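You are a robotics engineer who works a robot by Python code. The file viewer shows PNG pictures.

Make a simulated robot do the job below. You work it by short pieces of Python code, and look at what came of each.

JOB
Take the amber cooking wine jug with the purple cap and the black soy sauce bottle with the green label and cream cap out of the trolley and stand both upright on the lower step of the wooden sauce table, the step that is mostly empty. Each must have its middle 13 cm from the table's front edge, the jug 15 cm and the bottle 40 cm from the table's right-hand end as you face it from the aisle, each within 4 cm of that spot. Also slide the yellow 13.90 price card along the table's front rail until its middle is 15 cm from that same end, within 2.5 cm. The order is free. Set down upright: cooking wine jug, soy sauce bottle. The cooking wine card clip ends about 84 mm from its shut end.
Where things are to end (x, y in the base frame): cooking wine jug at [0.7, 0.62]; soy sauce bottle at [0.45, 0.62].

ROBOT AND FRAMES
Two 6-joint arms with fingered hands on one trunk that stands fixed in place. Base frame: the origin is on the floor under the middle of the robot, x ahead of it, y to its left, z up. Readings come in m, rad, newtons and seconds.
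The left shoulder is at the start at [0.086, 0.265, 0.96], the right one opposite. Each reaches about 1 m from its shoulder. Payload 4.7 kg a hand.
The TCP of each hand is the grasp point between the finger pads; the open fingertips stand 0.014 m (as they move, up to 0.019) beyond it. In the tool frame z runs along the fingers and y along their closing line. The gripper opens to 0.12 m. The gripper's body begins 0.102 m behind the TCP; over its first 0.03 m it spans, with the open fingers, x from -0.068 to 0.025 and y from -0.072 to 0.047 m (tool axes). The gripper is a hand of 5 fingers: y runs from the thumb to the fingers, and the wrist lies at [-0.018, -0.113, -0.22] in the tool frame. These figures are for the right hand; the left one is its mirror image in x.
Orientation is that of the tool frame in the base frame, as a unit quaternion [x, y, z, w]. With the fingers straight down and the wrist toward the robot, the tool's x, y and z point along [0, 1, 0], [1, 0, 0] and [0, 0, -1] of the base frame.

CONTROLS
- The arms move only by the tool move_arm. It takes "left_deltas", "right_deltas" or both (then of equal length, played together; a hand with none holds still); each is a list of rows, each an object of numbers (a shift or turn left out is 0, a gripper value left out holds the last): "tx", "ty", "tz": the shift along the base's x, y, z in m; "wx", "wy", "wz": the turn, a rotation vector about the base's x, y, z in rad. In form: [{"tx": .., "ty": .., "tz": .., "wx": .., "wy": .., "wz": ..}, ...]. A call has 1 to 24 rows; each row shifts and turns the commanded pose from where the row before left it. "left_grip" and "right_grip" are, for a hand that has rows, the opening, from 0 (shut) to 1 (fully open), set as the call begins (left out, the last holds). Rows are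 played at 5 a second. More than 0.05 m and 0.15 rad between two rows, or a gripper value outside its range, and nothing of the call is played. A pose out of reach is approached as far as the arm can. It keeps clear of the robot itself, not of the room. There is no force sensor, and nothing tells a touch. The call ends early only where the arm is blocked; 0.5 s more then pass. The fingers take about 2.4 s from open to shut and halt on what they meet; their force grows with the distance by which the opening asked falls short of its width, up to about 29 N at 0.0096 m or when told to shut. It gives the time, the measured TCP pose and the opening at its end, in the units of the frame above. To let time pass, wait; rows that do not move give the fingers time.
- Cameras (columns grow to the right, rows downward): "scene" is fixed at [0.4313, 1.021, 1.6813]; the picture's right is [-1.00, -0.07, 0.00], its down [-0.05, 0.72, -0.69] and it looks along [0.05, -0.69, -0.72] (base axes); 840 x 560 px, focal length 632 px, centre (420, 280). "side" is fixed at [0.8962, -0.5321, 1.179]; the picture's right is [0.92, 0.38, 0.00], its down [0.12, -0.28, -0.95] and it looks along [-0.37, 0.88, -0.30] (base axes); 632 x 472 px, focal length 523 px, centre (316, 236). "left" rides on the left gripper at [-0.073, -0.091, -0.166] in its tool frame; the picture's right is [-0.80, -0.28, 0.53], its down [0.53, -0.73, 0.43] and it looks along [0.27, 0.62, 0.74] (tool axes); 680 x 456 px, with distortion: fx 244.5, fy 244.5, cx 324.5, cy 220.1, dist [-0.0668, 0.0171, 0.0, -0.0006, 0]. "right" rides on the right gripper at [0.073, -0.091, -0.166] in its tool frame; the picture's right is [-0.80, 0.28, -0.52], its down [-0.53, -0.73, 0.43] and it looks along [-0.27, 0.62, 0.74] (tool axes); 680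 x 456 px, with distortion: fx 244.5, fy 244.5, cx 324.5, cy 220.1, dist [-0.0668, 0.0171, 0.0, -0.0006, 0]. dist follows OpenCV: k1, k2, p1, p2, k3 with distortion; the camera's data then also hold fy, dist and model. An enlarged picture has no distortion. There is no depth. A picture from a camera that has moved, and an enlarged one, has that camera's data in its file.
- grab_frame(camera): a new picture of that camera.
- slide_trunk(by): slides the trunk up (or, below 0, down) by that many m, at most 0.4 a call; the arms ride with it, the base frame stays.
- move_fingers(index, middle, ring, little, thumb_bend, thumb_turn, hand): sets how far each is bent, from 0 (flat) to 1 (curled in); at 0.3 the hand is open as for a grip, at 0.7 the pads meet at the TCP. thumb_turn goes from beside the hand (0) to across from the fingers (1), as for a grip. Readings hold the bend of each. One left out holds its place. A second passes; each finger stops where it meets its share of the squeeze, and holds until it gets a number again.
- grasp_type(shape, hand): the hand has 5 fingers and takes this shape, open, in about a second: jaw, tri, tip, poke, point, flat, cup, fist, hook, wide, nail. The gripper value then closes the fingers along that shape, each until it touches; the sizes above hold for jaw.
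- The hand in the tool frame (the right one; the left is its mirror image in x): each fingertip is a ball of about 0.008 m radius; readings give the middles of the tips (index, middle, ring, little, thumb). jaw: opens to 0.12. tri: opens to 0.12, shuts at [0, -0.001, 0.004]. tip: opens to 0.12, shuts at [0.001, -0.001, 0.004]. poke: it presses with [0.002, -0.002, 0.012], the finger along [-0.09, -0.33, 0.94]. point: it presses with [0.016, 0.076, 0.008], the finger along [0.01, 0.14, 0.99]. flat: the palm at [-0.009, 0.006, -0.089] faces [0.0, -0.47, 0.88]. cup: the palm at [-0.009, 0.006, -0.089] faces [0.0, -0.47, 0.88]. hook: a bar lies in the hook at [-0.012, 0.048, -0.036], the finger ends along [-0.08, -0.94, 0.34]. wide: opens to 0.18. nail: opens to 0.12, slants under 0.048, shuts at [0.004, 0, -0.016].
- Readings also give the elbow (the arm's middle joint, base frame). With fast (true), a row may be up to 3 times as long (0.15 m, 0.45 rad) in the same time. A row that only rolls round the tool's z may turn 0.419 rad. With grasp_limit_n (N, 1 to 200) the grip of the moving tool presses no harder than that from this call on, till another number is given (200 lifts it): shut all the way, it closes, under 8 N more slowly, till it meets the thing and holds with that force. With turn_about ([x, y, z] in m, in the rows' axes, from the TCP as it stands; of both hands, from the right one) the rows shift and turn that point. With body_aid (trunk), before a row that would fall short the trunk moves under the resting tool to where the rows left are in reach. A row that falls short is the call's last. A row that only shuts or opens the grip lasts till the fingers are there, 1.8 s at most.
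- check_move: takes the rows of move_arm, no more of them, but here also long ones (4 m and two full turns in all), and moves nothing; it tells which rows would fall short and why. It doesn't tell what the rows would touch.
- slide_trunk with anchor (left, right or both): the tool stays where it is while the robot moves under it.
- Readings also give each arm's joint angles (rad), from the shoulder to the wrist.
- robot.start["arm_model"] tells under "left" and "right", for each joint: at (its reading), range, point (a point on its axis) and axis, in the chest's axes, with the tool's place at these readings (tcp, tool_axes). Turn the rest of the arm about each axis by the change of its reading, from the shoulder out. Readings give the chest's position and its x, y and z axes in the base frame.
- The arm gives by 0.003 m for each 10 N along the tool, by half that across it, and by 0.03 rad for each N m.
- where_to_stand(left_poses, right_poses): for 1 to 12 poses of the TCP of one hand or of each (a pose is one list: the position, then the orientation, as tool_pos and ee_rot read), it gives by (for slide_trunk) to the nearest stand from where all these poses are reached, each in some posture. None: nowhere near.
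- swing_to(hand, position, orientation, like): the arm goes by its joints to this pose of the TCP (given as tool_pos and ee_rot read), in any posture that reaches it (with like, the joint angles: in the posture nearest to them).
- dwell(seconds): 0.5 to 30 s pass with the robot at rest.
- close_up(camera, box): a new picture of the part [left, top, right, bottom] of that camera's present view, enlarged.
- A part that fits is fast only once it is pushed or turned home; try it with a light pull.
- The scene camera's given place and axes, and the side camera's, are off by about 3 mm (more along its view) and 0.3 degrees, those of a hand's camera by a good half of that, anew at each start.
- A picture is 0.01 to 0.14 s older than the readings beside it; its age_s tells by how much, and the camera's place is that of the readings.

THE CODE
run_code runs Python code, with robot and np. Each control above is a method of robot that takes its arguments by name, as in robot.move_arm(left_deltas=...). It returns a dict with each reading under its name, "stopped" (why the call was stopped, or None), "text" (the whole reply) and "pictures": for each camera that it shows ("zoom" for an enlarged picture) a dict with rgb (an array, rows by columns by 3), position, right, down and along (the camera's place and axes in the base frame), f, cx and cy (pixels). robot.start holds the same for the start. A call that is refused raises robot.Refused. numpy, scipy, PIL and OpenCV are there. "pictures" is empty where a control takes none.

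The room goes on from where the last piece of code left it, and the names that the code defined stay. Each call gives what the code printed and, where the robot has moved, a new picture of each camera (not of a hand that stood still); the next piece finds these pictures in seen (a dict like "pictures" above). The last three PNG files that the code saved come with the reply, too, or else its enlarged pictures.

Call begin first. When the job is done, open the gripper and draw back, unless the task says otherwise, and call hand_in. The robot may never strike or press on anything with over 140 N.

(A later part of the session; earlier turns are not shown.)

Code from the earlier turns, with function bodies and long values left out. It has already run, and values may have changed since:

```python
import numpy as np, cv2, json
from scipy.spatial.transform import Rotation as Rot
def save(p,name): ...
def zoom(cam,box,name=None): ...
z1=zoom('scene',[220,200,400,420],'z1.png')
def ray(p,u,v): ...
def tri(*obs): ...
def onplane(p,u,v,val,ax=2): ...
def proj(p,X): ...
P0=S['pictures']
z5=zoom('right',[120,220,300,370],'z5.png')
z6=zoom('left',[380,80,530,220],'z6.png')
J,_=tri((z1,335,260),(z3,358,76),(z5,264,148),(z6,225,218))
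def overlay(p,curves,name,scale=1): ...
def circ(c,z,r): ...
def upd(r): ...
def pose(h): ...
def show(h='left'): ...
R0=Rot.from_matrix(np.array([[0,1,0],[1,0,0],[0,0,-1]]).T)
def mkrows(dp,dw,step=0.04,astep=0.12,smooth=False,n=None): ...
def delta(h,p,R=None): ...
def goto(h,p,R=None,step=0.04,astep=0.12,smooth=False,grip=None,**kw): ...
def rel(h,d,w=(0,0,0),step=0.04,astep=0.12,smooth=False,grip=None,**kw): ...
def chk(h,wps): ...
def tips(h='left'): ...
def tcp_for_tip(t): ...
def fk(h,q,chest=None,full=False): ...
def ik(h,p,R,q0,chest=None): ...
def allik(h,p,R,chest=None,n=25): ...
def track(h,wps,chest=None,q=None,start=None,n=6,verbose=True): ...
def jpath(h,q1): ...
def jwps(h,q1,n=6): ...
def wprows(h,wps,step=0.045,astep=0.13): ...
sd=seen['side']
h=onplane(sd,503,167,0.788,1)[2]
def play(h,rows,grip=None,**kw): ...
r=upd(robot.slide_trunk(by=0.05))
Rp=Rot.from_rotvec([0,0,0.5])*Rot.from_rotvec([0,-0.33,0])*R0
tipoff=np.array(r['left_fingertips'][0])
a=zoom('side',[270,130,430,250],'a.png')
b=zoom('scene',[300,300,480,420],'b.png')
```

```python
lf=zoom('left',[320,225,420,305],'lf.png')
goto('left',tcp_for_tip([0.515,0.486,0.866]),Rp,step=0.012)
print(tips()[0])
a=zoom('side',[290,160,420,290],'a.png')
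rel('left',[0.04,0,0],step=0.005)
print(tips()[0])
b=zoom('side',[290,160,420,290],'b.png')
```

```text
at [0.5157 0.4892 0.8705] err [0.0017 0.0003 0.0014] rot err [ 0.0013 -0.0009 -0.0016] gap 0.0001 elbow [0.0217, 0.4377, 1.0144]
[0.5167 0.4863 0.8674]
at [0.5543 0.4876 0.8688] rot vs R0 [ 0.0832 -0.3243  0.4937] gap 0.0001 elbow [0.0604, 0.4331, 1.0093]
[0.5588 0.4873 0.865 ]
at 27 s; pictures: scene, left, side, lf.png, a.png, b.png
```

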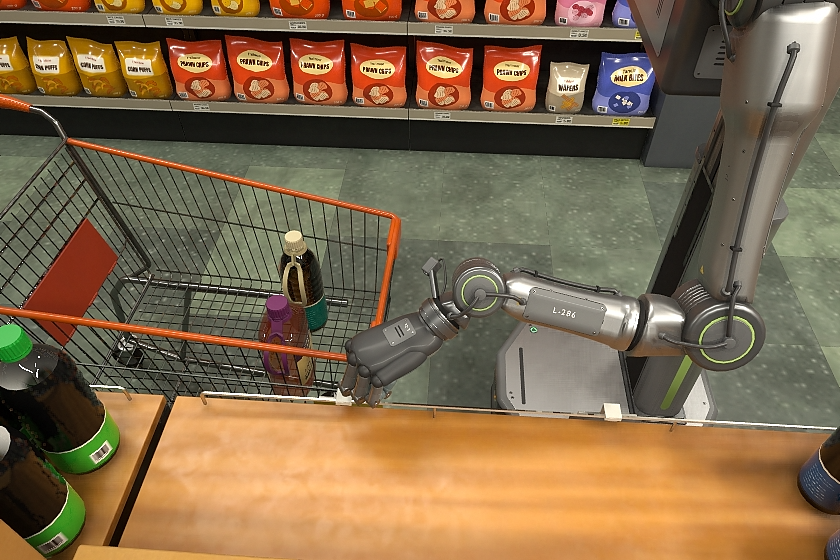

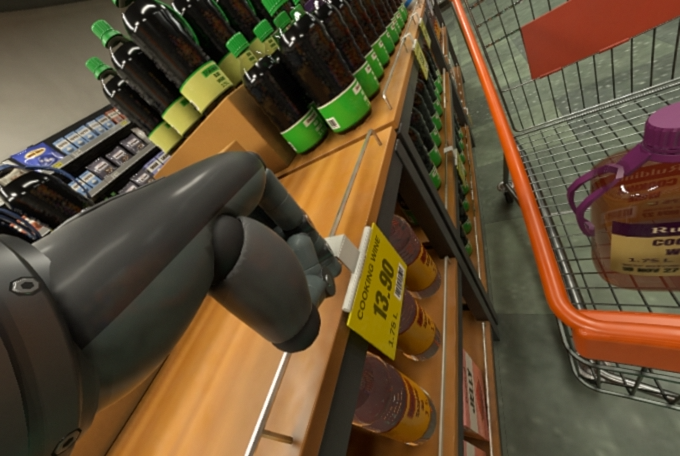

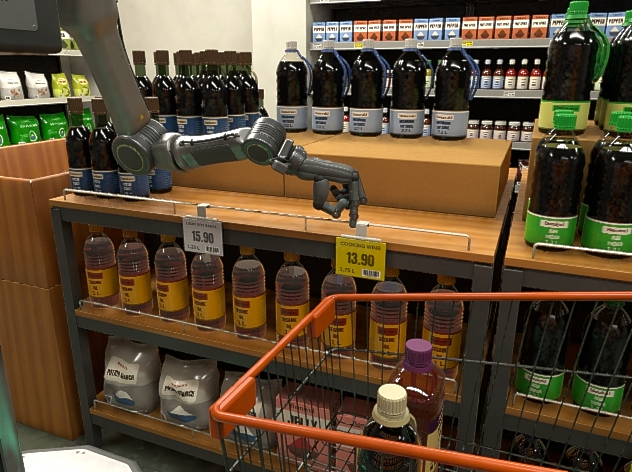

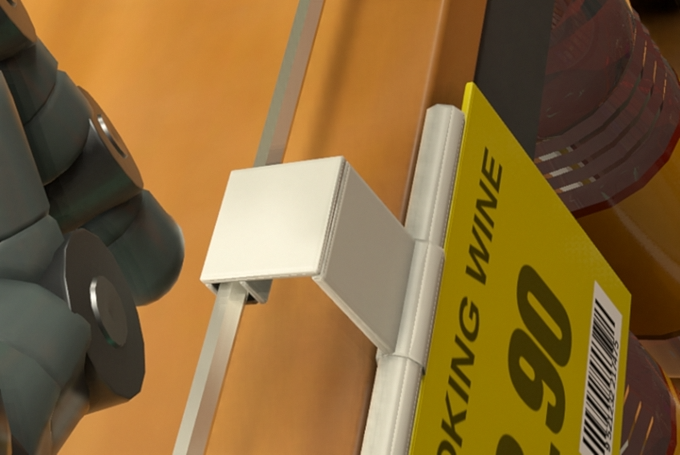

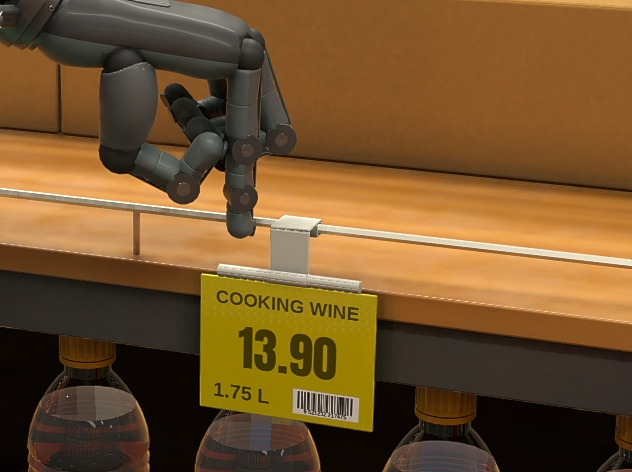

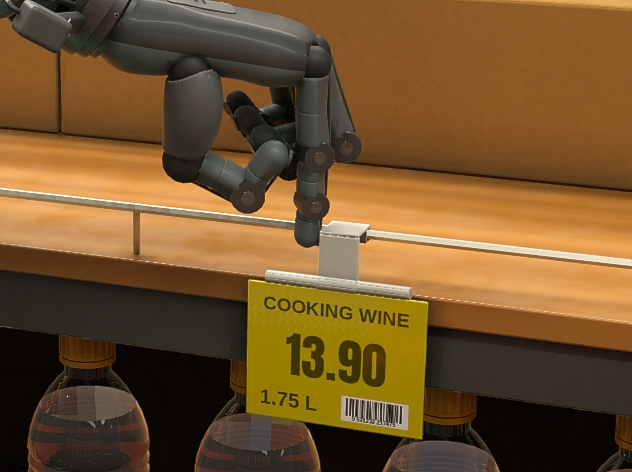

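```python
print('clip front corners',onplane(b,320,233,0.483,1),onplane(b,359,237,0.483,1))
rel('left',[0.105,0,0],step=0.007)
print(tips()[0])
b=zoom('side',[340,170,510,300],'b.png')
```

```text
clip front corners [0.5663 0.483  0.871 ] [0.59   0.483  0.8712]
at [0.6611 0.4884 0.8692] rot vs R0 [ 0.0832 -0.3243  0.4937] gap 0.0001 elbow [0.1635, 0.4245, 1.0153]
[0.6631 0.4881 0.8662]
at 30 s; pictures: scene, left, side, b.png
```

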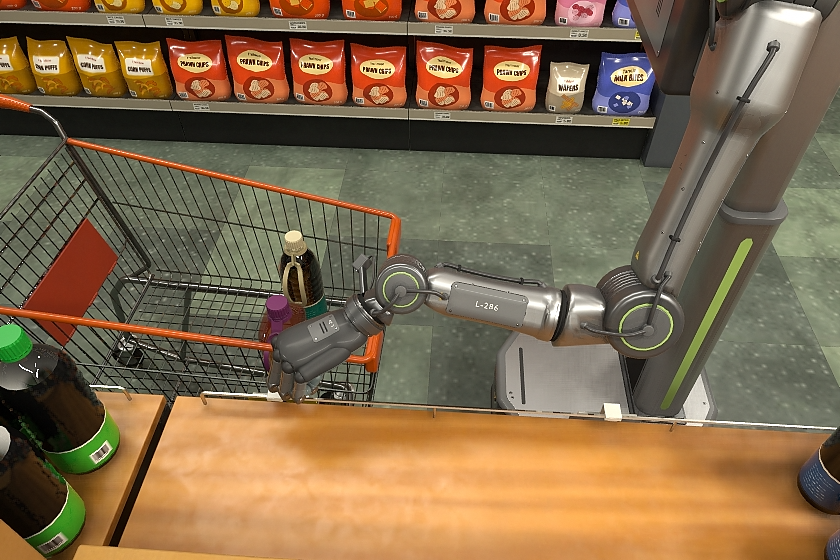

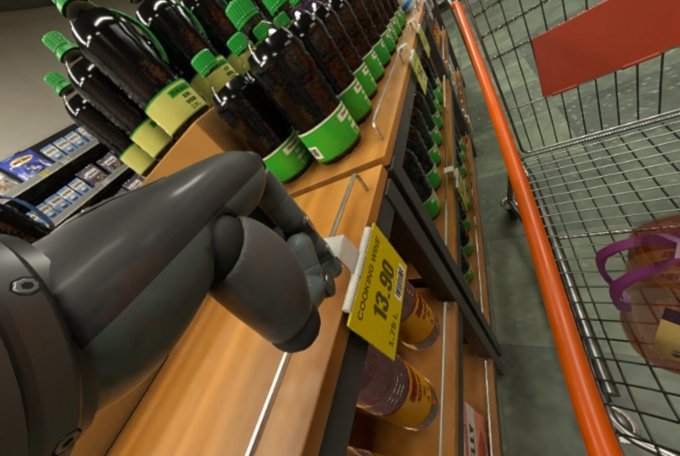

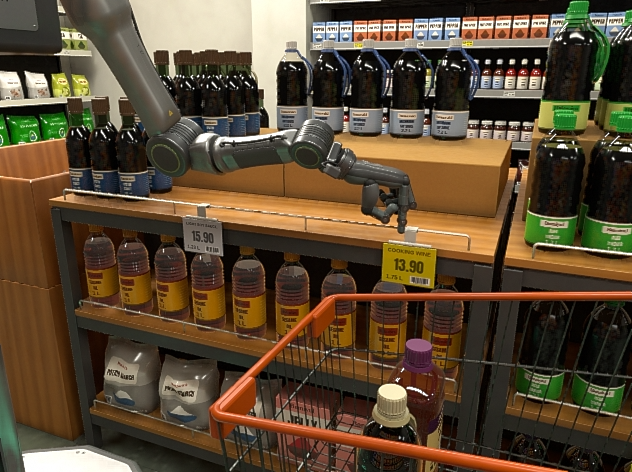

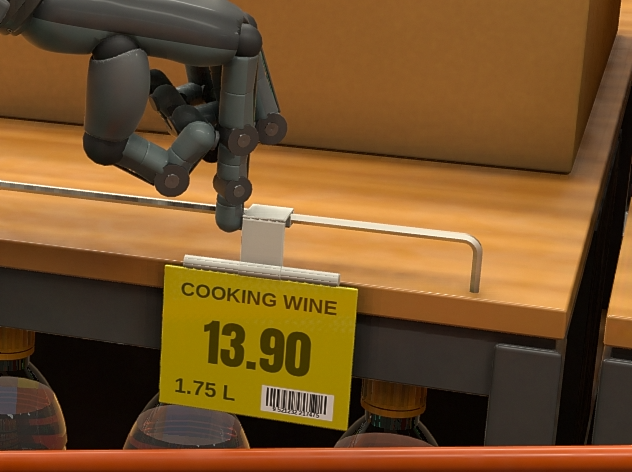

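```python
xa=onplane(b,243,217,0.483,1);xb=onplane(b,285,221,0.483,1);print(xa,xb,'table end',onplane(b,567,312,0.49,1))
d=0.70-(xa[0]+xb[0])/2;print(d)
assert 0<d<0.03
rel('left',[d,0,0],step=0.004)
rel('left',[-0.015,0,0],step=0.008)
rel('left',[0,-0.01,0.12],step=0.03)
b=zoom('side',[340,170,510,300],'b.png')
a=zoom('scene',[150,340,330,460],'a.png')
```

```text
[0.6711 0.483  0.8708] [0.6949 0.483  0.8712] table end [0.8481 0.49   0.8359]
0.016962039326775313
at [0.6782 0.489  0.8693] rot vs R0 [ 0.0832 -0.3243  0.4937] gap 0.0001 elbow [0.1813, 0.4236, 1.0198]
at [0.6623 0.4877 0.8688] rot vs R0 [ 0.0847 -0.3259  0.4954] gap 0.0001 elbow [0.1642, 0.4228, 1.0146]
at [0.6631 0.478  0.9878] rot vs R0 [ 0.0847 -0.3231  0.4954] gap 0.0001 elbow [0.1923, 0.4569, 1.0404]
at 34 s; pictures: scene, left, side, b.png, a.png
```

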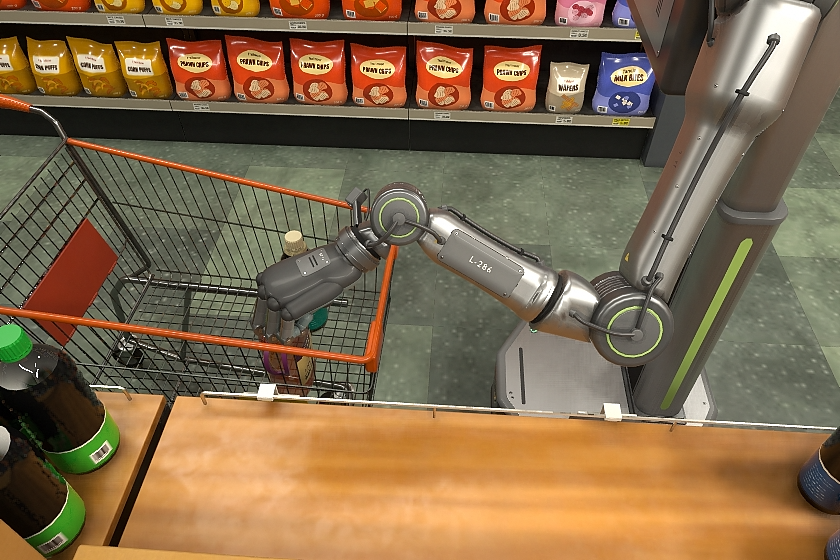

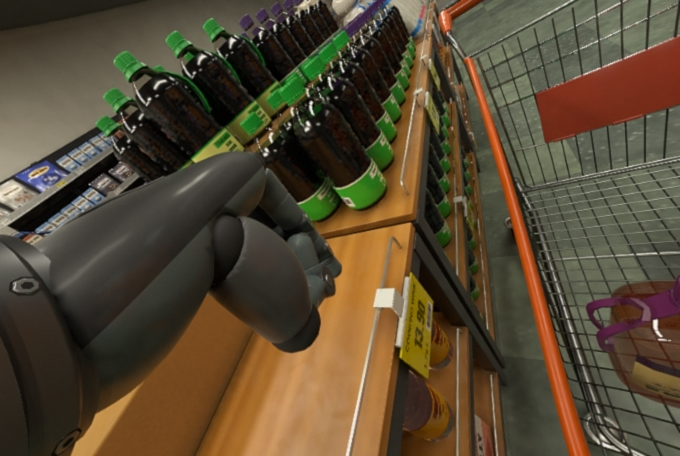

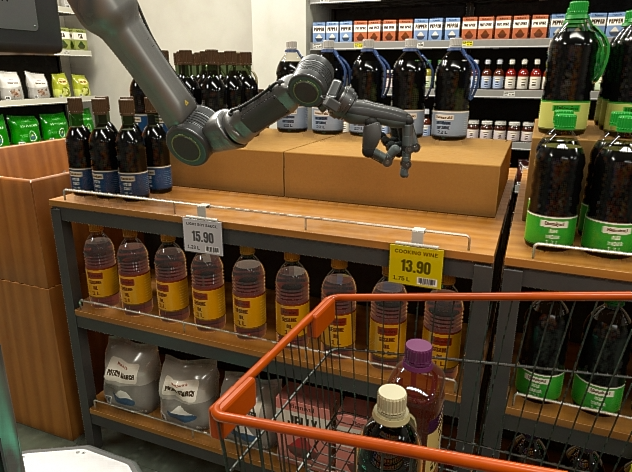

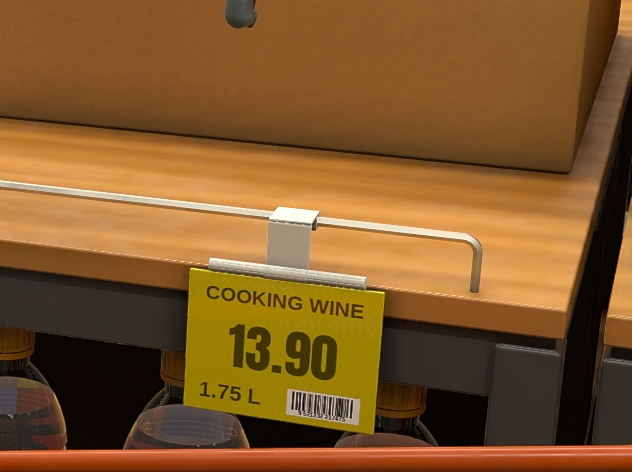

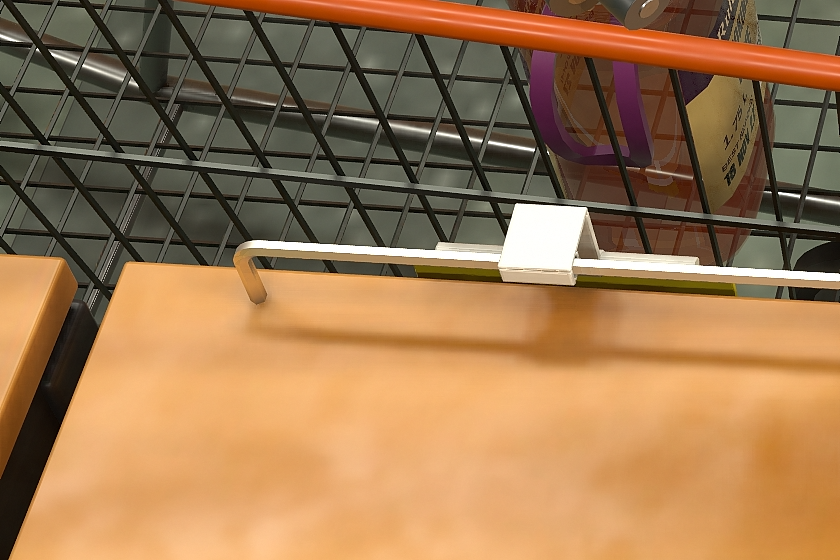

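```python
ca=tri((a,588,208),(b,268,219));cb=tri((a,514,204),(b,311,223));ce=tri((a,124,263),(b,567,312))
print(ca,cb,ce,'from end',ce[0][0]-(ca[0][0]+cb[0][0])/2)
def Ry(yaw): return Rot.from_rotvec([0,0,yaw])*R0
for ch in (1.25,1.32):
  for y0,y1 in ((0,0.8),(0,1.3)):
    print('ch',ch,y0,y1)
    track('left',[([.763,.221,0.9],Ry(y0)),([.763,.221,.745],Ry(y0)),([.763,.221,1.0],Ry(y0)),([.73,.26,1.18],Ry(y0+.2)),([.7,.62,1.18],Ry(y1)),([.7,.62,1.07],Ry(y1)),([.7,.62,1.2],Ry(y1))],chest=ch)
    track('left',[([.763,.053,0.9],Ry(y0)),([.763,.053,.765],Ry(y0)),([.763,.053,1.08],Ry(y0)),([.65,.3,1.2],Ry(y0+.4)),([.45,.62,1.2],Ry(y1)),([.45,.62,1.09],Ry(y1)),([.45,.62,1.2],Ry(y1))],chest=ch)
```

```text
(array([0.687 , 0.4831, 0.8716]), array([0.0017, 0.0017])) (array([0.7112, 0.4835, 0.872 ]), array([0.0019, 0.0019])) (array([0.8494, 0.4921, 0.8358]), array([0.0016, 0.0016])) from end 0.15033950338262003
ch 1.25 0 0.8
[0.763 0.221 0.9  ] q [ 0.6926  0.157   0.      1.571   0.0956 -1.5949  0.1895] emax 0.0000 elbow [0.3782 0.2974 0.9463] min elbow z 0.929
[0.763 0.221 0.745] q [ 0.5595  0.0925  0.      1.3179  0.0344 -1.2126  0.1493] emax 0.0000 elbow [0.3302 0.2815 0.9057] min elbow z 0.906
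[0.763 0.221 1.   ] q [ 0.8307  0.2177  0.      1.6408  0.1614 -1.798   0.2338] emax 0.0000 elbow [0.4217 0.3091 0.9956] min elbow z 0.913
[0.73 0.26 1.18] q [ 1.0531  0.4213  0.      1.6891  0.321  -2.0071  0.4494] emax 0.0460 elbow [0.4728 0.3668 1.1029] min elbow z 1.011
[0.7  0.62 1.18] q [ 0.9305  0.983   0.      1.4451  0.4568 -1.9405  0.6715] emax 0.0436 elbow [0.3719 0.5726 1.1743] min elbow z 1.108
[0.7  0.62 1.07] q [ 0.7318  0.9296  0.      1.5052  0.4374 -1.7983  0.746 ] emax 0.0000 elbow [0.3387 0.575  1.1055] min elbow z 1.105
[0.7  0.62 1.2 ] q [ 0.9721  0.9877  0.      1.4249  0.4505 -1.963   0.6513] emax 0.0000 elbow [0.3783 0.5702 1.1876] min elbow z 1.119
[0.763 0.053 0.9  ] q [ 0.7776 -0.1672  0.      1.4398 -0.226  -1.5496  0.2391] emax 0.0000 elbow [0.3754 0.155  0.9619] min elbow z 0.914
[0.763 0.053 0.765] q [ 0.6559 -0.1854  0.      1.2188 -0.2634 -1.2181  0.2707] emax 0.0000 elbow [0.3388 0.158  0.9289] min elbow z 0.929
[0.763 0.053 1.08 ] q [ 1.0602 -0.0717  0.      1.5205 -0.1123 -1.9014  0.2871] emax 0.0000 elbow [0.4516 0.1647 1.0567] min elbow z 0.938
[0.65 0.3  1.2 ] q [ 0.8852  0.7448  0.      2.0124  0.7245 -2.0071  0.8406] emax 0.0983 elbow [0.4052 0.5049 1.1033] min elbow z 1.044
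[0.45 0.62 1.2 ] q [ 0.2203  1.9214  0.      2.0518  1.3636 -1.5116  1.3338] emax 0.0845 elbow [0.1008 0.6659 1.4038] min elbow z 1.136
[0.45 0.62 1.09] q [-0.1226  1.921   0.      2.1607  1.1322 -1.2522  1.556 ] emax 0.0356 elbow [0.1011 0.6692 1.393 ] min elbow z 1.393
[0.45 0.62 1.2 ] q [ 0.2203  1.9214  0.      2.0518  1.3636 -1.5116  1.3338] emax 0.0356 elbow [0.1008 0.6659 1.4038] min elbow z 1.395
ch 1.25 0 1.3
[0.763 0.221 0.9  ] q [ 0.6926  0.157   0.      1.571   0.0956 -1.5949  0.1895] emax 0.0000 elbow [0.3782 0.2974 0.9463] min elbow z 0.929
[0.763 0.221 0.745] q [ 0.5595  0.0925  0.      1.3179  0.0344 -1.2126  0.1493] emax 0.0000 elbow [0.3302 0.2815 0.9057] min elbow z 0.906
[0.763 0.221 1.   ] q [ 0.8307  0.2177  0.      1.6408  0.1614 -1.798   0.2338] emax 0.0000 elbow [0.4217 0.3091 0.9956] min elbow z 0.913
[0.73 0.26 1.18] q [ 1.0531  0.4213  0.      1.6891  0.321  -2.0071  0.4494] emax 0.0460 elbow [0.4728 0.3668 1.1029] min elbow z 1.011
[0.7  0.62 1.18] q [ 1.0448  0.8578  0.      1.2318  0.0775 -2.0071  0.902 ] emax 0.0562 elbow [0.4179 0.5252 1.1807] min elbow z 1.105
[0.7  0.62 1.07] q [ 0.8349  0.8082  0.      1.3912  0.0984 -2.0071  1.0327] emax 0.0327 elbow [0.3838 0.5303 1.1025] min elbow z 1.102
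[0.7  0.62 1.2 ] q [ 1.0975  0.8584  0.      1.1822  0.0534 -2.0071  0.8696] emax 0.0403 elbow [0.426  0.5199 1.1986] min elbow z 1.116
[0.763 0.053 0.9  ] q [ 0.7776 -0.1672  0.      1.4398 -0.226  -1.5496  0.2391] emax 0.0000 elbow [0.3754 0.155  0.9619] min elbow z 0.914
[0.763 0.053 0.765] q [ 0.6559 -0.1854  0.      1.2188 -0.2634 -1.2181  0.2707] emax 0.0000 elbow [0.3388 0.158  0.9289] min elbow z 0.929
[0.763 0.053 1.08 ] q [ 1.0602 -0.0717  0.      1.5205 -0.1123 -1.9014  0.2871] emax 0.0000 elbow [0.4516 0.1647 1.0567] min elbow z 0.938
[0.65 0.3  1.2 ] q [ 0.8852  0.7448  0.      2.0124  0.7245 -2.0071  0.8406] emax 0.0983 elbow [0.4052 0.5049 1.1033] min elbow z 1.044
[0.45 0.62 1.2 ] q [ 0.4075  1.7045  0.      2.0936  1.2412 -2.0071  1.7271] emax 0.0956 elbow [0.1356 0.6841 1.3268] min elbow z 1.137
[0.45 0.62 1.09] q [ 0.2022  1.5588  0.      2.1767  1.0409 -1.9416  1.8015] emax 0.0000 elbow [0.1316 0.6911 1.2544] min elbow z 1.254
[0.45 0.62 1.2 ] q [ 0.4075  1.7045  0.      2.0936  1.2412 -2.0071  1.7271] emax 0.0012 elbow [0.1356 0.6841 1.3268] min elbow z 1.272
ch 1.32 0 0.8
[0.763 0.221 0.9  ] q [ 0.6182  0.1229  0.      1.48    0.0622 -1.4318  0.1663] emax 0.0000 elbow [0.3521 0.2896 0.9928] min elbow z 0.970
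[0.763 0.221 0.745] q [ 0.5445  0.0765  0.      1.1307  0.0197 -1.0107  0.1459] emax 0.0000 elbow [0.3241 0.2759 0.9712] min elbow z 0.971
[0.763 0.221 1.   ] q [ 0.7305  0.1739  0.      1.5992  0.1132 -1.6598  0.2017] emax 0.0000 elbow [0.3908 0.3009 1.0292] min elbow z 0.973
[0.73 0.26 1.18] q [ 0.9417  0.3461  0.      1.7522  0.2071 -2.0071  0.4196] emax 0.0227 elbow [0.4511 0.3496 1.1202] min elbow z 1.040
[0.7  0.62 1.18] q [ 0.7982  0.9542  0.      1.4931  0.4539 -1.8533  0.7257] emax 0.0210 elbow [0.3503 0.5763 1.1998] min elbow z 1.127
[0.7  0.62 1.07] q [ 0.632   0.8749  0.      1.4995  0.3901 -1.6935  0.766 ] emax 0.0000 elbow [0.3201 0.5673 1.1351] min elbow z 1.135
[0.7  0.62 1.2 ] q [ 0.834   0.9643  0.      1.4829  0.4585 -1.8794  0.7127] emax 0.0000 elbow [0.3563 0.576  1.2122] min elbow z 1.147
[0.763 0.053 0.9  ] q [ 0.7018 -0.1824  0.      1.3445 -0.248  -1.3841  0.2468] emax 0.0000 elbow [0.3525 0.1555 1.0109] min elbow z 0.956
[0.763 0.053 0.765] q [ 0.6404 -0.1785  0.      1.0309 -0.2821 -1.0214  0.3208] emax 0.0000 elbow [0.335  0.162  0.9946] min elbow z 0.995
[0.763 0.053 1.08 ] q [ 0.9388 -0.1175  0.      1.5161 -0.1681 -1.7799  0.2586] emax 0.0000 elbow [0.4213 0.1594 1.0826] min elbow z 0.997
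[0.65 0.3  1.2 ] q [ 0.7812  0.6018  0.      2.0306  0.5026 -2.0071  0.7381] emax 0.0808 elbow [0.3948 0.4652 1.1092] min elbow z 1.066
[0.45 0.62 1.2 ] q [ 0.006   1.9211  0.      2.1288  1.2294 -1.3512  1.4722] emax 0.0712 elbow [0.1015 0.6679 1.467 ] min elbow z 1.143
[0.45 0.62 1.09] q [-0.3478  1.9209  0.      2.1883  0.9363 -1.0723  1.7078] emax 0.0303 elbow [0.0992 0.6713 1.4563] min elbow z 1.456
[0.45 0.62 1.2 ] q [ 0.006   1.9211  0.      2.1288  1.2294 -1.3512  1.4722] emax 0.0329 elbow [0.1015 0.6679 1.467 ] min elbow z 1.458
ch 1.32 0 1.3
[0.763 0.221 0.9  ] q [ 0.6182  0.1229  0.      1.48    0.0622 -1.4318  0.1663] emax 0.0000 elbow [0.3521 0.2896 0.9928] min elbow z 0.970
[0.763 0.221 0.745] q [ 0.5445  0.0765  0.      1.1307  0.0197 -1.0107  0.1459] emax 0.0000 elbow [0.3241 0.2759 0.9712] min elbow z 0.971
[0.763 0.221 1.   ] q [ 0.7305  0.1739  0.      1.5992  0.1132 -1.6598  0.2017] emax 0.0000 elbow [0.3908 0.3009 1.0292] min elbow z 0.973
[0.73 0.26 1.18] q [ 0.9417  0.3461  0.      1.7522  0.2071 -2.0071  0.4196] emax 0.0227 elbow [0.4511 0.3496 1.1202] min elbow z 1.040
[0.7  0.62 1.18] q [ 0.8988  0.8338  0.      1.3505  0.1083 -2.0071  0.994 ] emax 0.0335 elbow [0.3943 0.5323 1.1982] min elbow z 1.123
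[0.7  0.62 1.07] q [ 0.7382  0.7588  0.      1.396   0.0738 -1.931   1.0826] emax 0.0130 elbow [0.3657 0.5232 1.1321] min elbow z 1.132
[0.7  0.62 1.2 ] q [ 0.9353  0.8439  0.      1.3239  0.107  -2.0071  0.9712] emax 0.0245 elbow [0.4003 0.5318 1.212 ] min elbow z 1.144
[0.763 0.053 0.9  ] q [ 0.7018 -0.1824  0.      1.3445 -0.248  -1.3841  0.2468] emax 0.0000 elbow [0.3525 0.1555 1.0109] min elbow z 0.956
[0.763 0.053 0.765] q [ 0.6404 -0.1785  0.      1.0309 -0.2821 -1.0214  0.3208] emax 0.0000 elbow [0.335  0.162  0.9946] min elbow z 0.995
[0.763 0.053 1.08 ] q [ 0.9388 -0.1175  0.      1.5161 -0.1681 -1.7799  0.2586] emax 0.0000 elbow [0.4213 0.1594 1.0826] min elbow z 0.997
[0.65 0.3  1.2 ] q [ 0.7812  0.6018  0.      2.0306  0.5026 -2.0071  0.7381] emax 0.0808 elbow [0.3948 0.4652 1.1092] min elbow z 1.066
[0.45 0.62 1.2 ] q [ 0.2585  1.6386  0.      2.1551  1.1352 -1.9387  1.7952] emax 0.0824 elbow [0.1312 0.6893 1.361 ] min elbow z 1.141
[0.45 0.62 1.09] q [ 0.1269  1.383   0.      2.1861  0.8403 -1.9652  1.7563] emax 0.0000 elbow [0.1293 0.6847 1.2462] min elbow z 1.246
[0.45 0.62 1.2 ] q [ 0.2585  1.6386  0.      2.1551  1.1352 -1.9387  1.7952] emax 0.0000 elbow [0.1312 0.6893 1.361 ] min elbow z 1.267
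at 34 s; pictures: none, as the robot has not moved
```

```python
for ch in (1.455,):
  for y0,y1 in ((0,0.3),(0,0.7)):
    print('ch',ch,y0,y1)
    track('left',[([.763,.221,0.9],Ry(y0)),([.763,.221,.745],Ry(y0)),([.763,.221,1.0],Ry(y0)),([.763,.23,1.16],Ry(y0)),([.74,.42,1.16],Ry((y0+y1)/2)),([.7,.62,1.16],Ry(y1)),([.7,.62,1.07],Ry(y1)),([.7,.62,1.17],Ry(y1))],chest=ch)
    track('left',[([.763,.053,0.9],Ry(y0)),([.763,.053,.765],Ry(y0)),([.763,.053,1.08],Ry(y0)),([.72,.25,1.17],Ry(y0)),([.56,.42,1.17],Ry((y0+y1)/2)),([.45,.62,1.17],Ry(y1)),([.45,.62,1.09],Ry(y1)),([.45,.62,1.17],Ry(y1))],chest=ch)
```

```text
ch 1.455 0 0.3
[0.763 0.221 0.9  ] q [ 0.5451  0.0802  0.      1.1903  0.0233 -1.071   0.1458] emax 0.0000 elbow [0.3245 0.2775 1.1066] min elbow z 1.070
[0.763 0.221 0.745] q [ 0.7186  0.0666  0.      0.3682  0.0135 -0.4174  0.1831] emax 0.0000 elbow [0.3817 0.2572 1.1531] min elbow z 1.106
[0.763 0.221 1.   ] q [ 0.5894  0.1088  0.      1.4206  0.0492 -1.3444  0.1577] emax 0.0000 elbow [0.3415 0.2861 1.1193] min elbow z 1.106
[0.763 0.23  1.16 ] q [ 0.7605  0.2083  0.      1.6191  0.1487 -1.7085  0.2128] emax 0.0000 elbow [0.4011 0.3123 1.1767] min elbow z 1.126
[0.74 0.42 1.16] q [ 0.6469  0.5857  0.      1.6241  0.4371 -1.62    0.322 ] emax 0.0000 elbow [0.3553 0.4715 1.2016] min elbow z 1.177
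[0.7  0.62 1.16] q [ 0.5239  0.9376  0.      1.4367  0.7167 -1.3789  0.3214] emax 0.0000 elbow [0.2799 0.5919 1.265 ] min elbow z 1.210
[0.7  0.62 1.07] q [ 0.4521  0.8398  0.      1.3487  0.6407 -1.2284  0.271 ] emax 0.0000 elbow [0.2679 0.5692 1.2211] min elbow z 1.221
[0.7  0.62 1.17] q [ 0.5342  0.9478  0.      1.4427  0.7254 -1.3946  0.3253] emax 0.0000 elbow [0.2816 0.594  1.2703] min elbow z 1.229
[0.763 0.053 0.9  ] q [ 0.6404 -0.1785  0.      1.0309 -0.2821 -1.0214  0.3208] emax 0.0000 elbow [0.335  0.162  1.1296] min elbow z 1.060
[0.763 0.053 0.765] q [ 0.8702 -0.1427  0.      0.1707 -0.5051 -0.4099  0.7405] emax 0.0073 elbow [0.4021 0.1562 1.1949] min elbow z 1.131
[0.763 0.053 1.08 ] q [ 0.7478 -0.1741  0.      1.4101 -0.2349 -1.492   0.2399] emax 0.0000 elbow [0.3664 0.1549 1.1584] min elbow z 1.130
[0.72 0.25 1.17] q [ 0.697   0.2523  0.      1.789   0.1966 -1.8132  0.2329] emax 0.0000 elbow [0.3821 0.3365 1.1617] min elbow z 1.148
[0.56 0.42 1.17] q [ 0.3338  0.8185  0.      2.2139  0.6553 -1.7746  0.6445] emax 0.0000 elbow [0.2285 0.5692 1.1944] min elbow z 1.150
[0.45 0.62 1.17] q [-0.5731  1.9214  0.      2.0753  0.7915 -0.5631  1.3557] emax 0.0096 elbow [0.0959 0.6731 1.5853] min elbow z 1.229
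[0.45 0.62 1.09] q [-0.337   1.4196  0.      2.0363  0.7977 -0.8772  0.9064] emax 0.0019 elbow [0.0307 0.6887 1.392 ] min elbow z 1.392
[0.45 0.62 1.17] q [-0.5731  1.9214  0.      2.0753  0.7916 -0.5631  1.3557] emax 0.0096 elbow [0.0959 0.6731 1.5853] min elbow z 1.417
ch 1.455 0 0.7
[0.763 0.221 0.9  ] q [ 0.5451  0.0802  0.      1.1903  0.0233 -1.071   0.1458] emax 0.0000 elbow [0.3245 0.2775 1.1066] min elbow z 1.070
[0.763 0.221 0.745] q [ 0.7186  0.0666  0.      0.3682  0.0135 -0.4174  0.1831] emax 0.0000 elbow [0.3817 0.2572 1.1531] min elbow z 1.106
[0.763 0.221 1.   ] q [ 0.5894  0.1088  0.      1.4206  0.0492 -1.3444  0.1577] emax 0.0000 elbow [0.3415 0.2861 1.1193] min elbow z 1.106
[0.763 0.23  1.16 ] q [ 0.7605  0.2083  0.      1.6191  0.1487 -1.7085  0.2128] emax 0.0000 elbow [0.4011 0.3123 1.1767] min elbow z 1.126
[0.74 0.42 1.16] q [ 0.6595  0.5374  0.      1.64    0.2783 -1.6952  0.4763] emax 0.0000 elbow [0.3626 0.4527 1.1951] min elbow z 1.176
[0.7  0.62 1.16] q [ 0.5625  0.8569  0.      1.4812  0.4205 -1.5675  0.6939] emax 0.0000 elbow [0.3017 0.5671 1.2489] min elbow z 1.202
[0.7  0.62 1.07] q [ 0.4835  0.7651  0.      1.3938  0.3354 -1.4037  0.6832] emax 0.0000 elbow [0.2855 0.5446 1.206 ] min elbow z 1.206
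[0.7  0.62 1.17] q [ 0.5735  0.8666  0.      1.4873  0.4297 -1.5842  0.6942] emax 0.0000 elbow [0.3038 0.5692 1.2542] min elbow z 1.213
[0.763 0.053 0.9  ] q [ 0.6404 -0.1785  0.      1.0309 -0.2821 -1.0214  0.3208] emax 0.0000 elbow [0.335  0.162  1.1296] min elbow z 1.060
[0.763 0.053 0.765] q [ 0.8702 -0.1427  0.      0.1707 -0.5051 -0.4099  0.7405] emax 0.0073 elbow [0.4021 0.1562 1.1949] min elbow z 1.131
[0.763 0.053 1.08 ] q [ 0.7478 -0.1741  0.      1.4101 -0.2349 -1.492   0.2399] emax 0.0000 elbow [0.3664 0.1549 1.1584] min elbow z 1.130
[0.72 0.25 1.17] q [ 0.697   0.2523  0.      1.789   0.1966 -1.8132  0.2329] emax 0.0000 elbow [0.3821 0.3365 1.1617] min elbow z 1.148
[0.56 0.42 1.17] q [ 0.3663  0.7342  0.      2.2355  0.4941 -1.9287  0.7512] emax 0.0000 elbow [0.246  0.5416 1.1754] min elbow z 1.147
[0.45 0.62 1.17] q [-0.2838  1.6346  0.      2.1742  0.8062 -1.162   1.4693] emax 0.0000 elbow [0.0659 0.6943 1.4785] min elbow z 1.202
[0.45 0.62 1.09] q [-0.2121  1.2773  0.      2.1128  0.6146 -1.3005  1.248 ] emax 0.0000 elbow [0.0458 0.6759 1.3309] min elbow z 1.331
[0.45 0.62 1.17] q [-0.2838  1.6346  0.      2.1742  0.8062 -1.162   1.4693] emax 0.0000 elbow [0.0659 0.6943 1.4785] min elbow z 1.350
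at 34 s; pictures: none, as the robot has not moved
```

```python
goto('left',[0.72,0.27,0.98],R0)
r=upd(robot.slide_trunk(by=-0.04))
r=upd(robot.grasp_type(shape='tri',hand='left'))
goto('left',[0.763,0.221,0.85],R0,step=0.03)
show()
lf=upd(robot.grab_frame(camera='left'))['pictures']['left'] if False else robot.grab_frame(camera='left')['pictures']['left']
uv=proj(lf,J)[0];print(uv)
j1=zoom('left',[uv[0]-75,uv[1]-45,uv[0]+75,uv[1]+65],'j1.png')
j2=zoom('side',[370,260,470,400],'j2.png')
```

```text
at [0.7208 0.2677 0.9817] err [ 0.0008 -0.0023  0.0017] rot err [ 0.0028 -0.0085 -0.0014] gap 0.0001 elbow [0.3129, 0.3335, 1.0558]
at [0.7625 0.2204 0.8503] err [-0.0005 -0.0006  0.0003] rot err [0.0028 0.0028 0.    ] gap 0.1148 elbow [0.326, 0.2803, 1.0139]
t 40.0 {'tool_pos': [0.7625, 0.2204, 0.8503], 'ee_rot': [0.707, 0.707, 0.0, -0.002], 'finger_gap': 0.1148, 'shape': 'tri', 'bend': [0.31, 0.3, 0.95, 0.96, 0.32, 0.97], 'fingertips': [[-0.0099, 0.0652, 0.0046], [0.0111, 0.0679, 0.006], [0.0303, -0.0094, -0.0656], [0.0434, -0.0093, -0.0725], [-0.0004, -0.0689, 0.003]], 'joint angles': [0.543, 0.089, 0.0, 1.333, 0.03, -1.21, 0.147], 'elbow': [0.326, 0.2803, 1.0139]} chest [0.0067, -0.0009, 1.3631]
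[369.5355 293.6881]
at 40 s; pictures: scene, right, left, side, j1.png, j2.png
```

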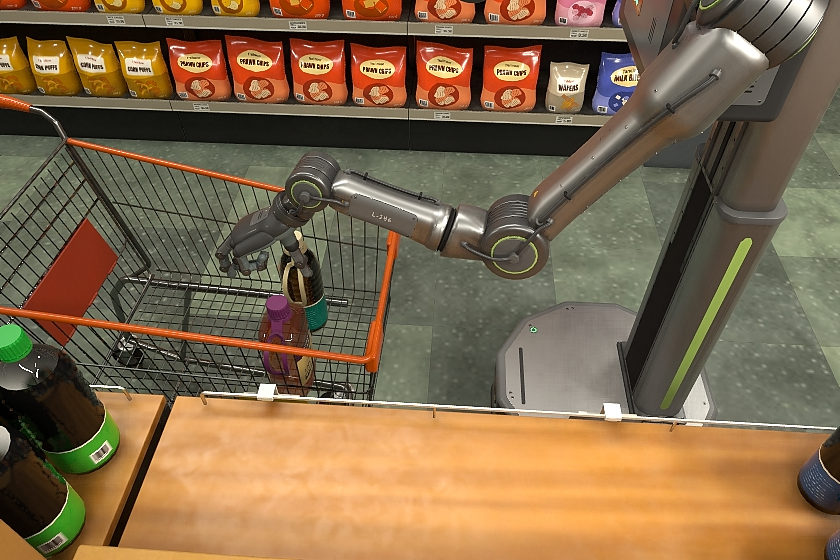

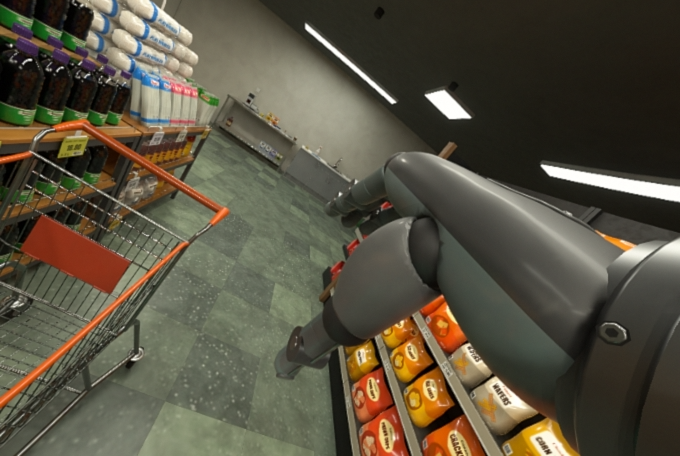

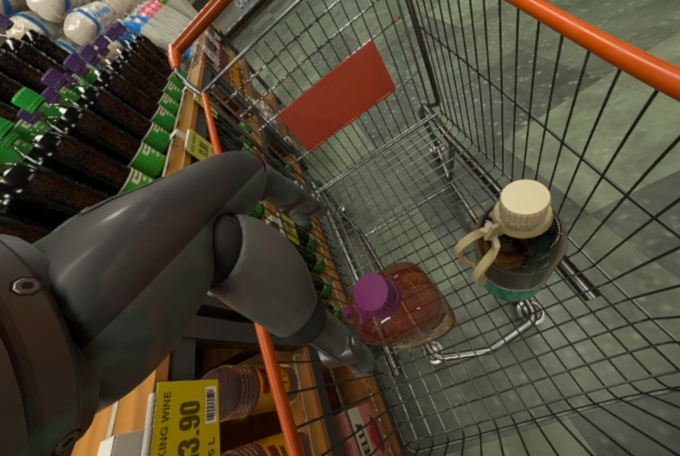

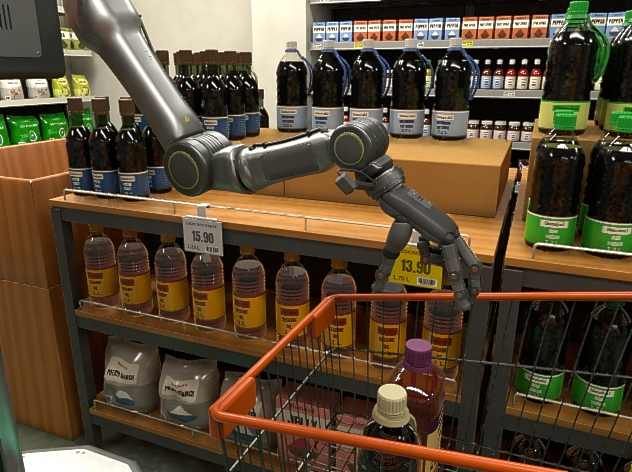

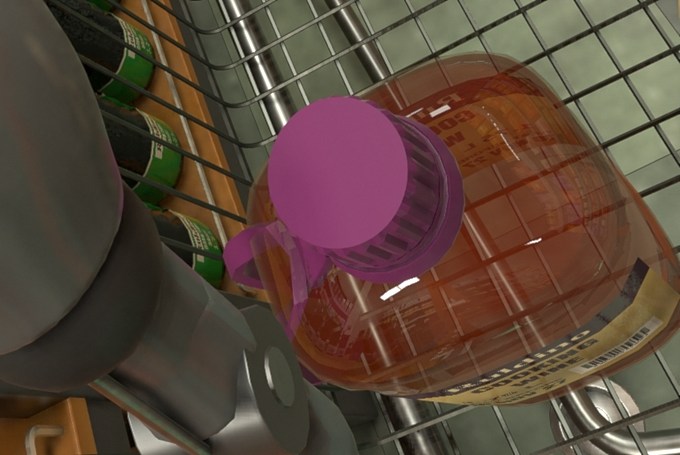

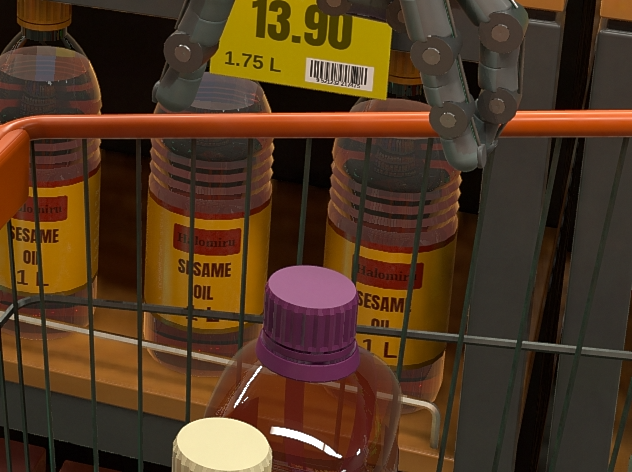

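```python
print(tri((j1,338,172),(j2,311,287)),tri((j1,338,172),(j2,311,287),(z1,335,260),(z5,264,148),(z6,225,218)), onplane(j1,338,172,0.7615))
Jc,_=tri((j1,338,172),(j2,311,287),(z1,335,260),(z5,264,148),(z6,225,218))
rel('left',[0,0,0],grip=0.62)
show()
goto('left',[Jc[0],Jc[1],0.79],R0,step=0.02)
goto('left',[Jc[0],Jc[1],0.748],R0,step=0.012)
print(tips())
def lz(X,w=70,name='lz.png'):
    lf=robot.grab_frame(camera='left')['pictures']['left'];uv=proj(lf,X)[0]
    return zoom('left',[max(0,uv[0]-w),max(0,uv[1]-w*.67),min(680,uv[0]+w),min(456,uv[1]+w*.67)],name)
def cz(cam,X,w=60,name='cz.png',dv=0):
    p=P0[cam];uv=proj(p,X)[0];H,W=p['rgb'].shape[:2];hh=w*H/W
    u=np.clip(uv[0],w,W-w);v=np.clip(uv[1]+dv,hh,H-hh)
    return zoom(cam,[u-w,v-hh,u+w,v+hh],name)
j1=lz(Jc,90,'j1.png');j2=cz('side',Jc,70,'j2.png');j3=cz('scene',Jc,70,'j3.png')
```

```text
(array([0.7628, 0.2181, 0.7633]), array([0.0012, 0.0012])) (array([0.7636, 0.2204, 0.7611]), array([0.0016, 0.0023, 0.0021, 0.002 , 0.0021])) [0.7646 0.2192 0.7615]
at [0.7627 0.2204 0.8501] rot vs R0 [0.0028 0.     0.    ] gap 0.0771 elbow [0.326, 0.2803, 1.0139]
t 41.6 {'tool_pos': [0.7627, 0.2204, 0.8501], 'ee_rot': [0.707, 0.707, 0.001, -0.001], 'finger_gap': 0.0771, 'shape': 'tri', 'bend': [0.44, 0.45, 0.95, 0.96, 0.44, 0.99], 'fingertips': [[-0.011, 0.047, 0.0055], [0.0111, 0.0444, 0.0056], [0.0303, -0.0094, -0.0656], [0.0429, -0.0096, -0.0737], [-0.0001, -0.0474, 0.0034]], 'joint angles': [0.543, 0.089, 0.0, 1.333, 0.03, -1.208, 0.147], 'elbow': [0.326, 0.2803, 1.0139]} chest [0.0069, -0.001, 1.3631]
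at [0.7626 0.2224 0.7891] err [-0.001   0.002  -0.0009] rot err [0.0028 0.0028 0.    ] gap 0.0768 elbow [0.3203, 0.2771, 1.0105]
at [0.7665 0.2194 0.7496] err [ 0.0029 -0.001   0.0016] rot err [0.0028 0.0028 0.    ] gap 0.0768 elbow [0.3214, 0.2778, 1.0125]
[[0.8129 0.2092 0.7452]
 [0.8121 0.2299 0.7449]
 [0.7573 0.2495 0.8153]
 [0.7557 0.2626 0.8246]
 [0.7191 0.2193 0.7463]]
at 44 s; pictures: scene, left, side, j1.png, j2.png, j3.png
```

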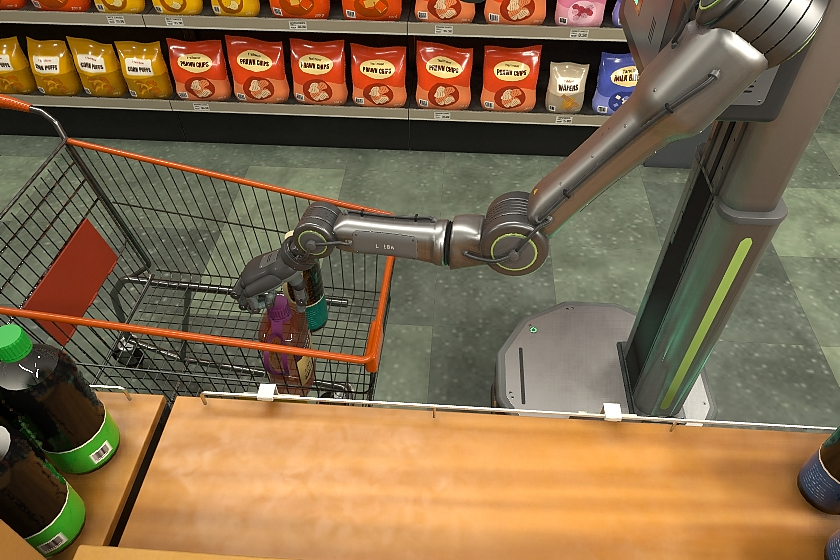

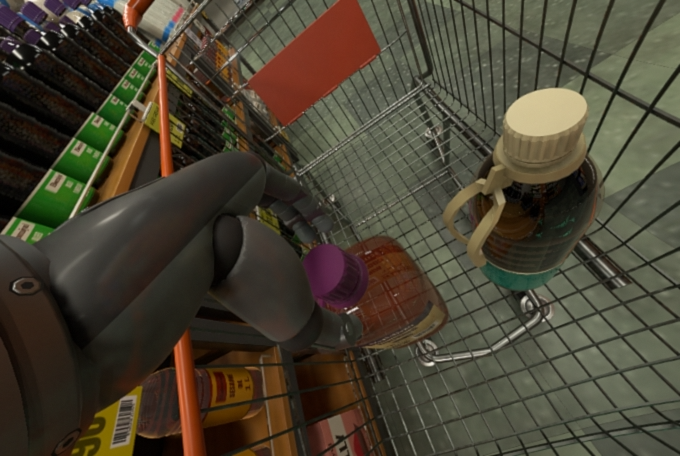

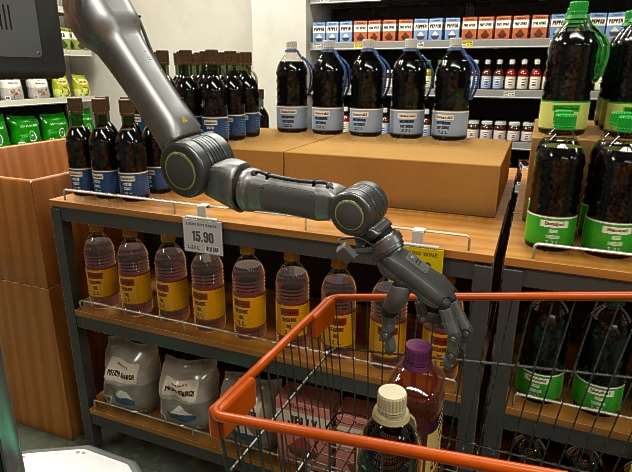

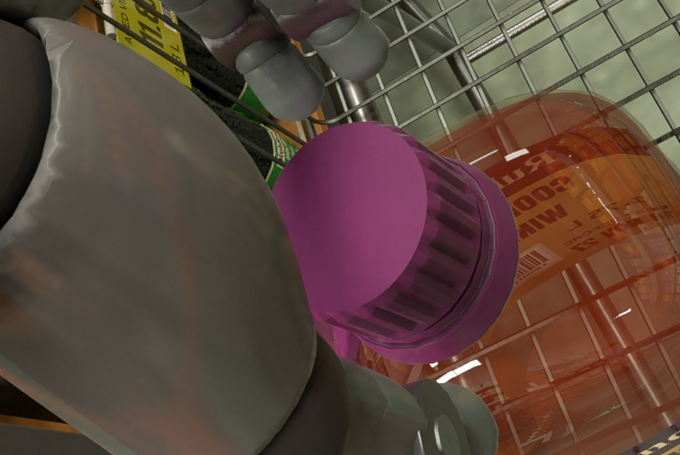

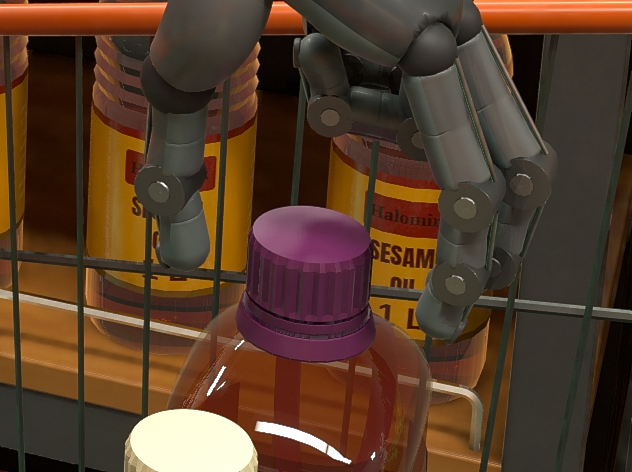

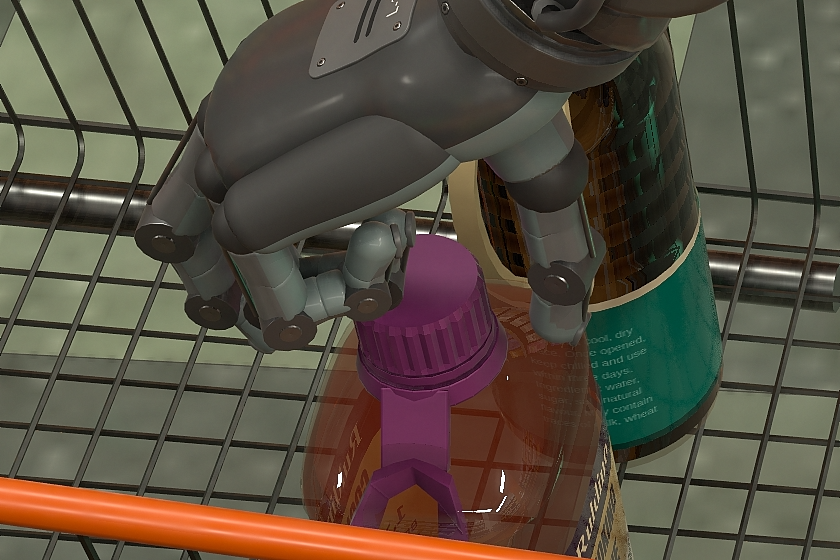

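```python
rel('left',[-0.0025,0,-0.002])
rel('left',[0,0,0],grip=0.0)
r=upd(robot.dwell(seconds=0.6));show();print(tips())
j1=lz(Jc,90,'j1.png');j2=cz('side',Jc,70,'j2.png');j3=cz('scene',Jc,70,'j3.png')
```

```text
at [0.7633 0.2189 0.7465] rot vs R0 [-0.0057  0.     -0.0028] gap 0.0768 elbow [0.3225, 0.2731, 1.0137]
at [0.7634 0.2188 0.7463] rot vs R0 [-0.0057  0.     -0.0014] gap 0.0325 elbow [0.3225, 0.2731, 1.0137]
t 48.0 {'tool_pos': [0.7635, 0.2188, 0.7463], 'ee_rot': [0.708, 0.707, -0.002, 0.002], 'finger_gap': 0.0323, 'shape': 'tri', 'bend': [0.59, 0.59, 1.0, 1.0, 0.58, 1.0], 'fingertips': [[-0.0108, 0.0247, 0.0054], [0.0119, 0.0258, 0.0052], [0.0296, -0.0071, -0.0772], [0.0443, -0.007, -0.0834], [-0.0002, -0.0272, 0.003]], 'joint angles': [0.536, 0.068, 0.0, 1.031, 0.017, -0.897, 0.147], 'elbow': [0.3225, 0.2731, 1.0137]} chest [0.0073, -0.0009, 1.3631]
[[0.7882 0.2079 0.741 ]
 [0.7893 0.2306 0.741 ]
 [0.7564 0.2488 0.8233]
 [0.7566 0.2636 0.8294]
 [0.7363 0.2186 0.7433]]
at 48 s; pictures: scene, left, side, j1.png, j2.png, j3.png
```

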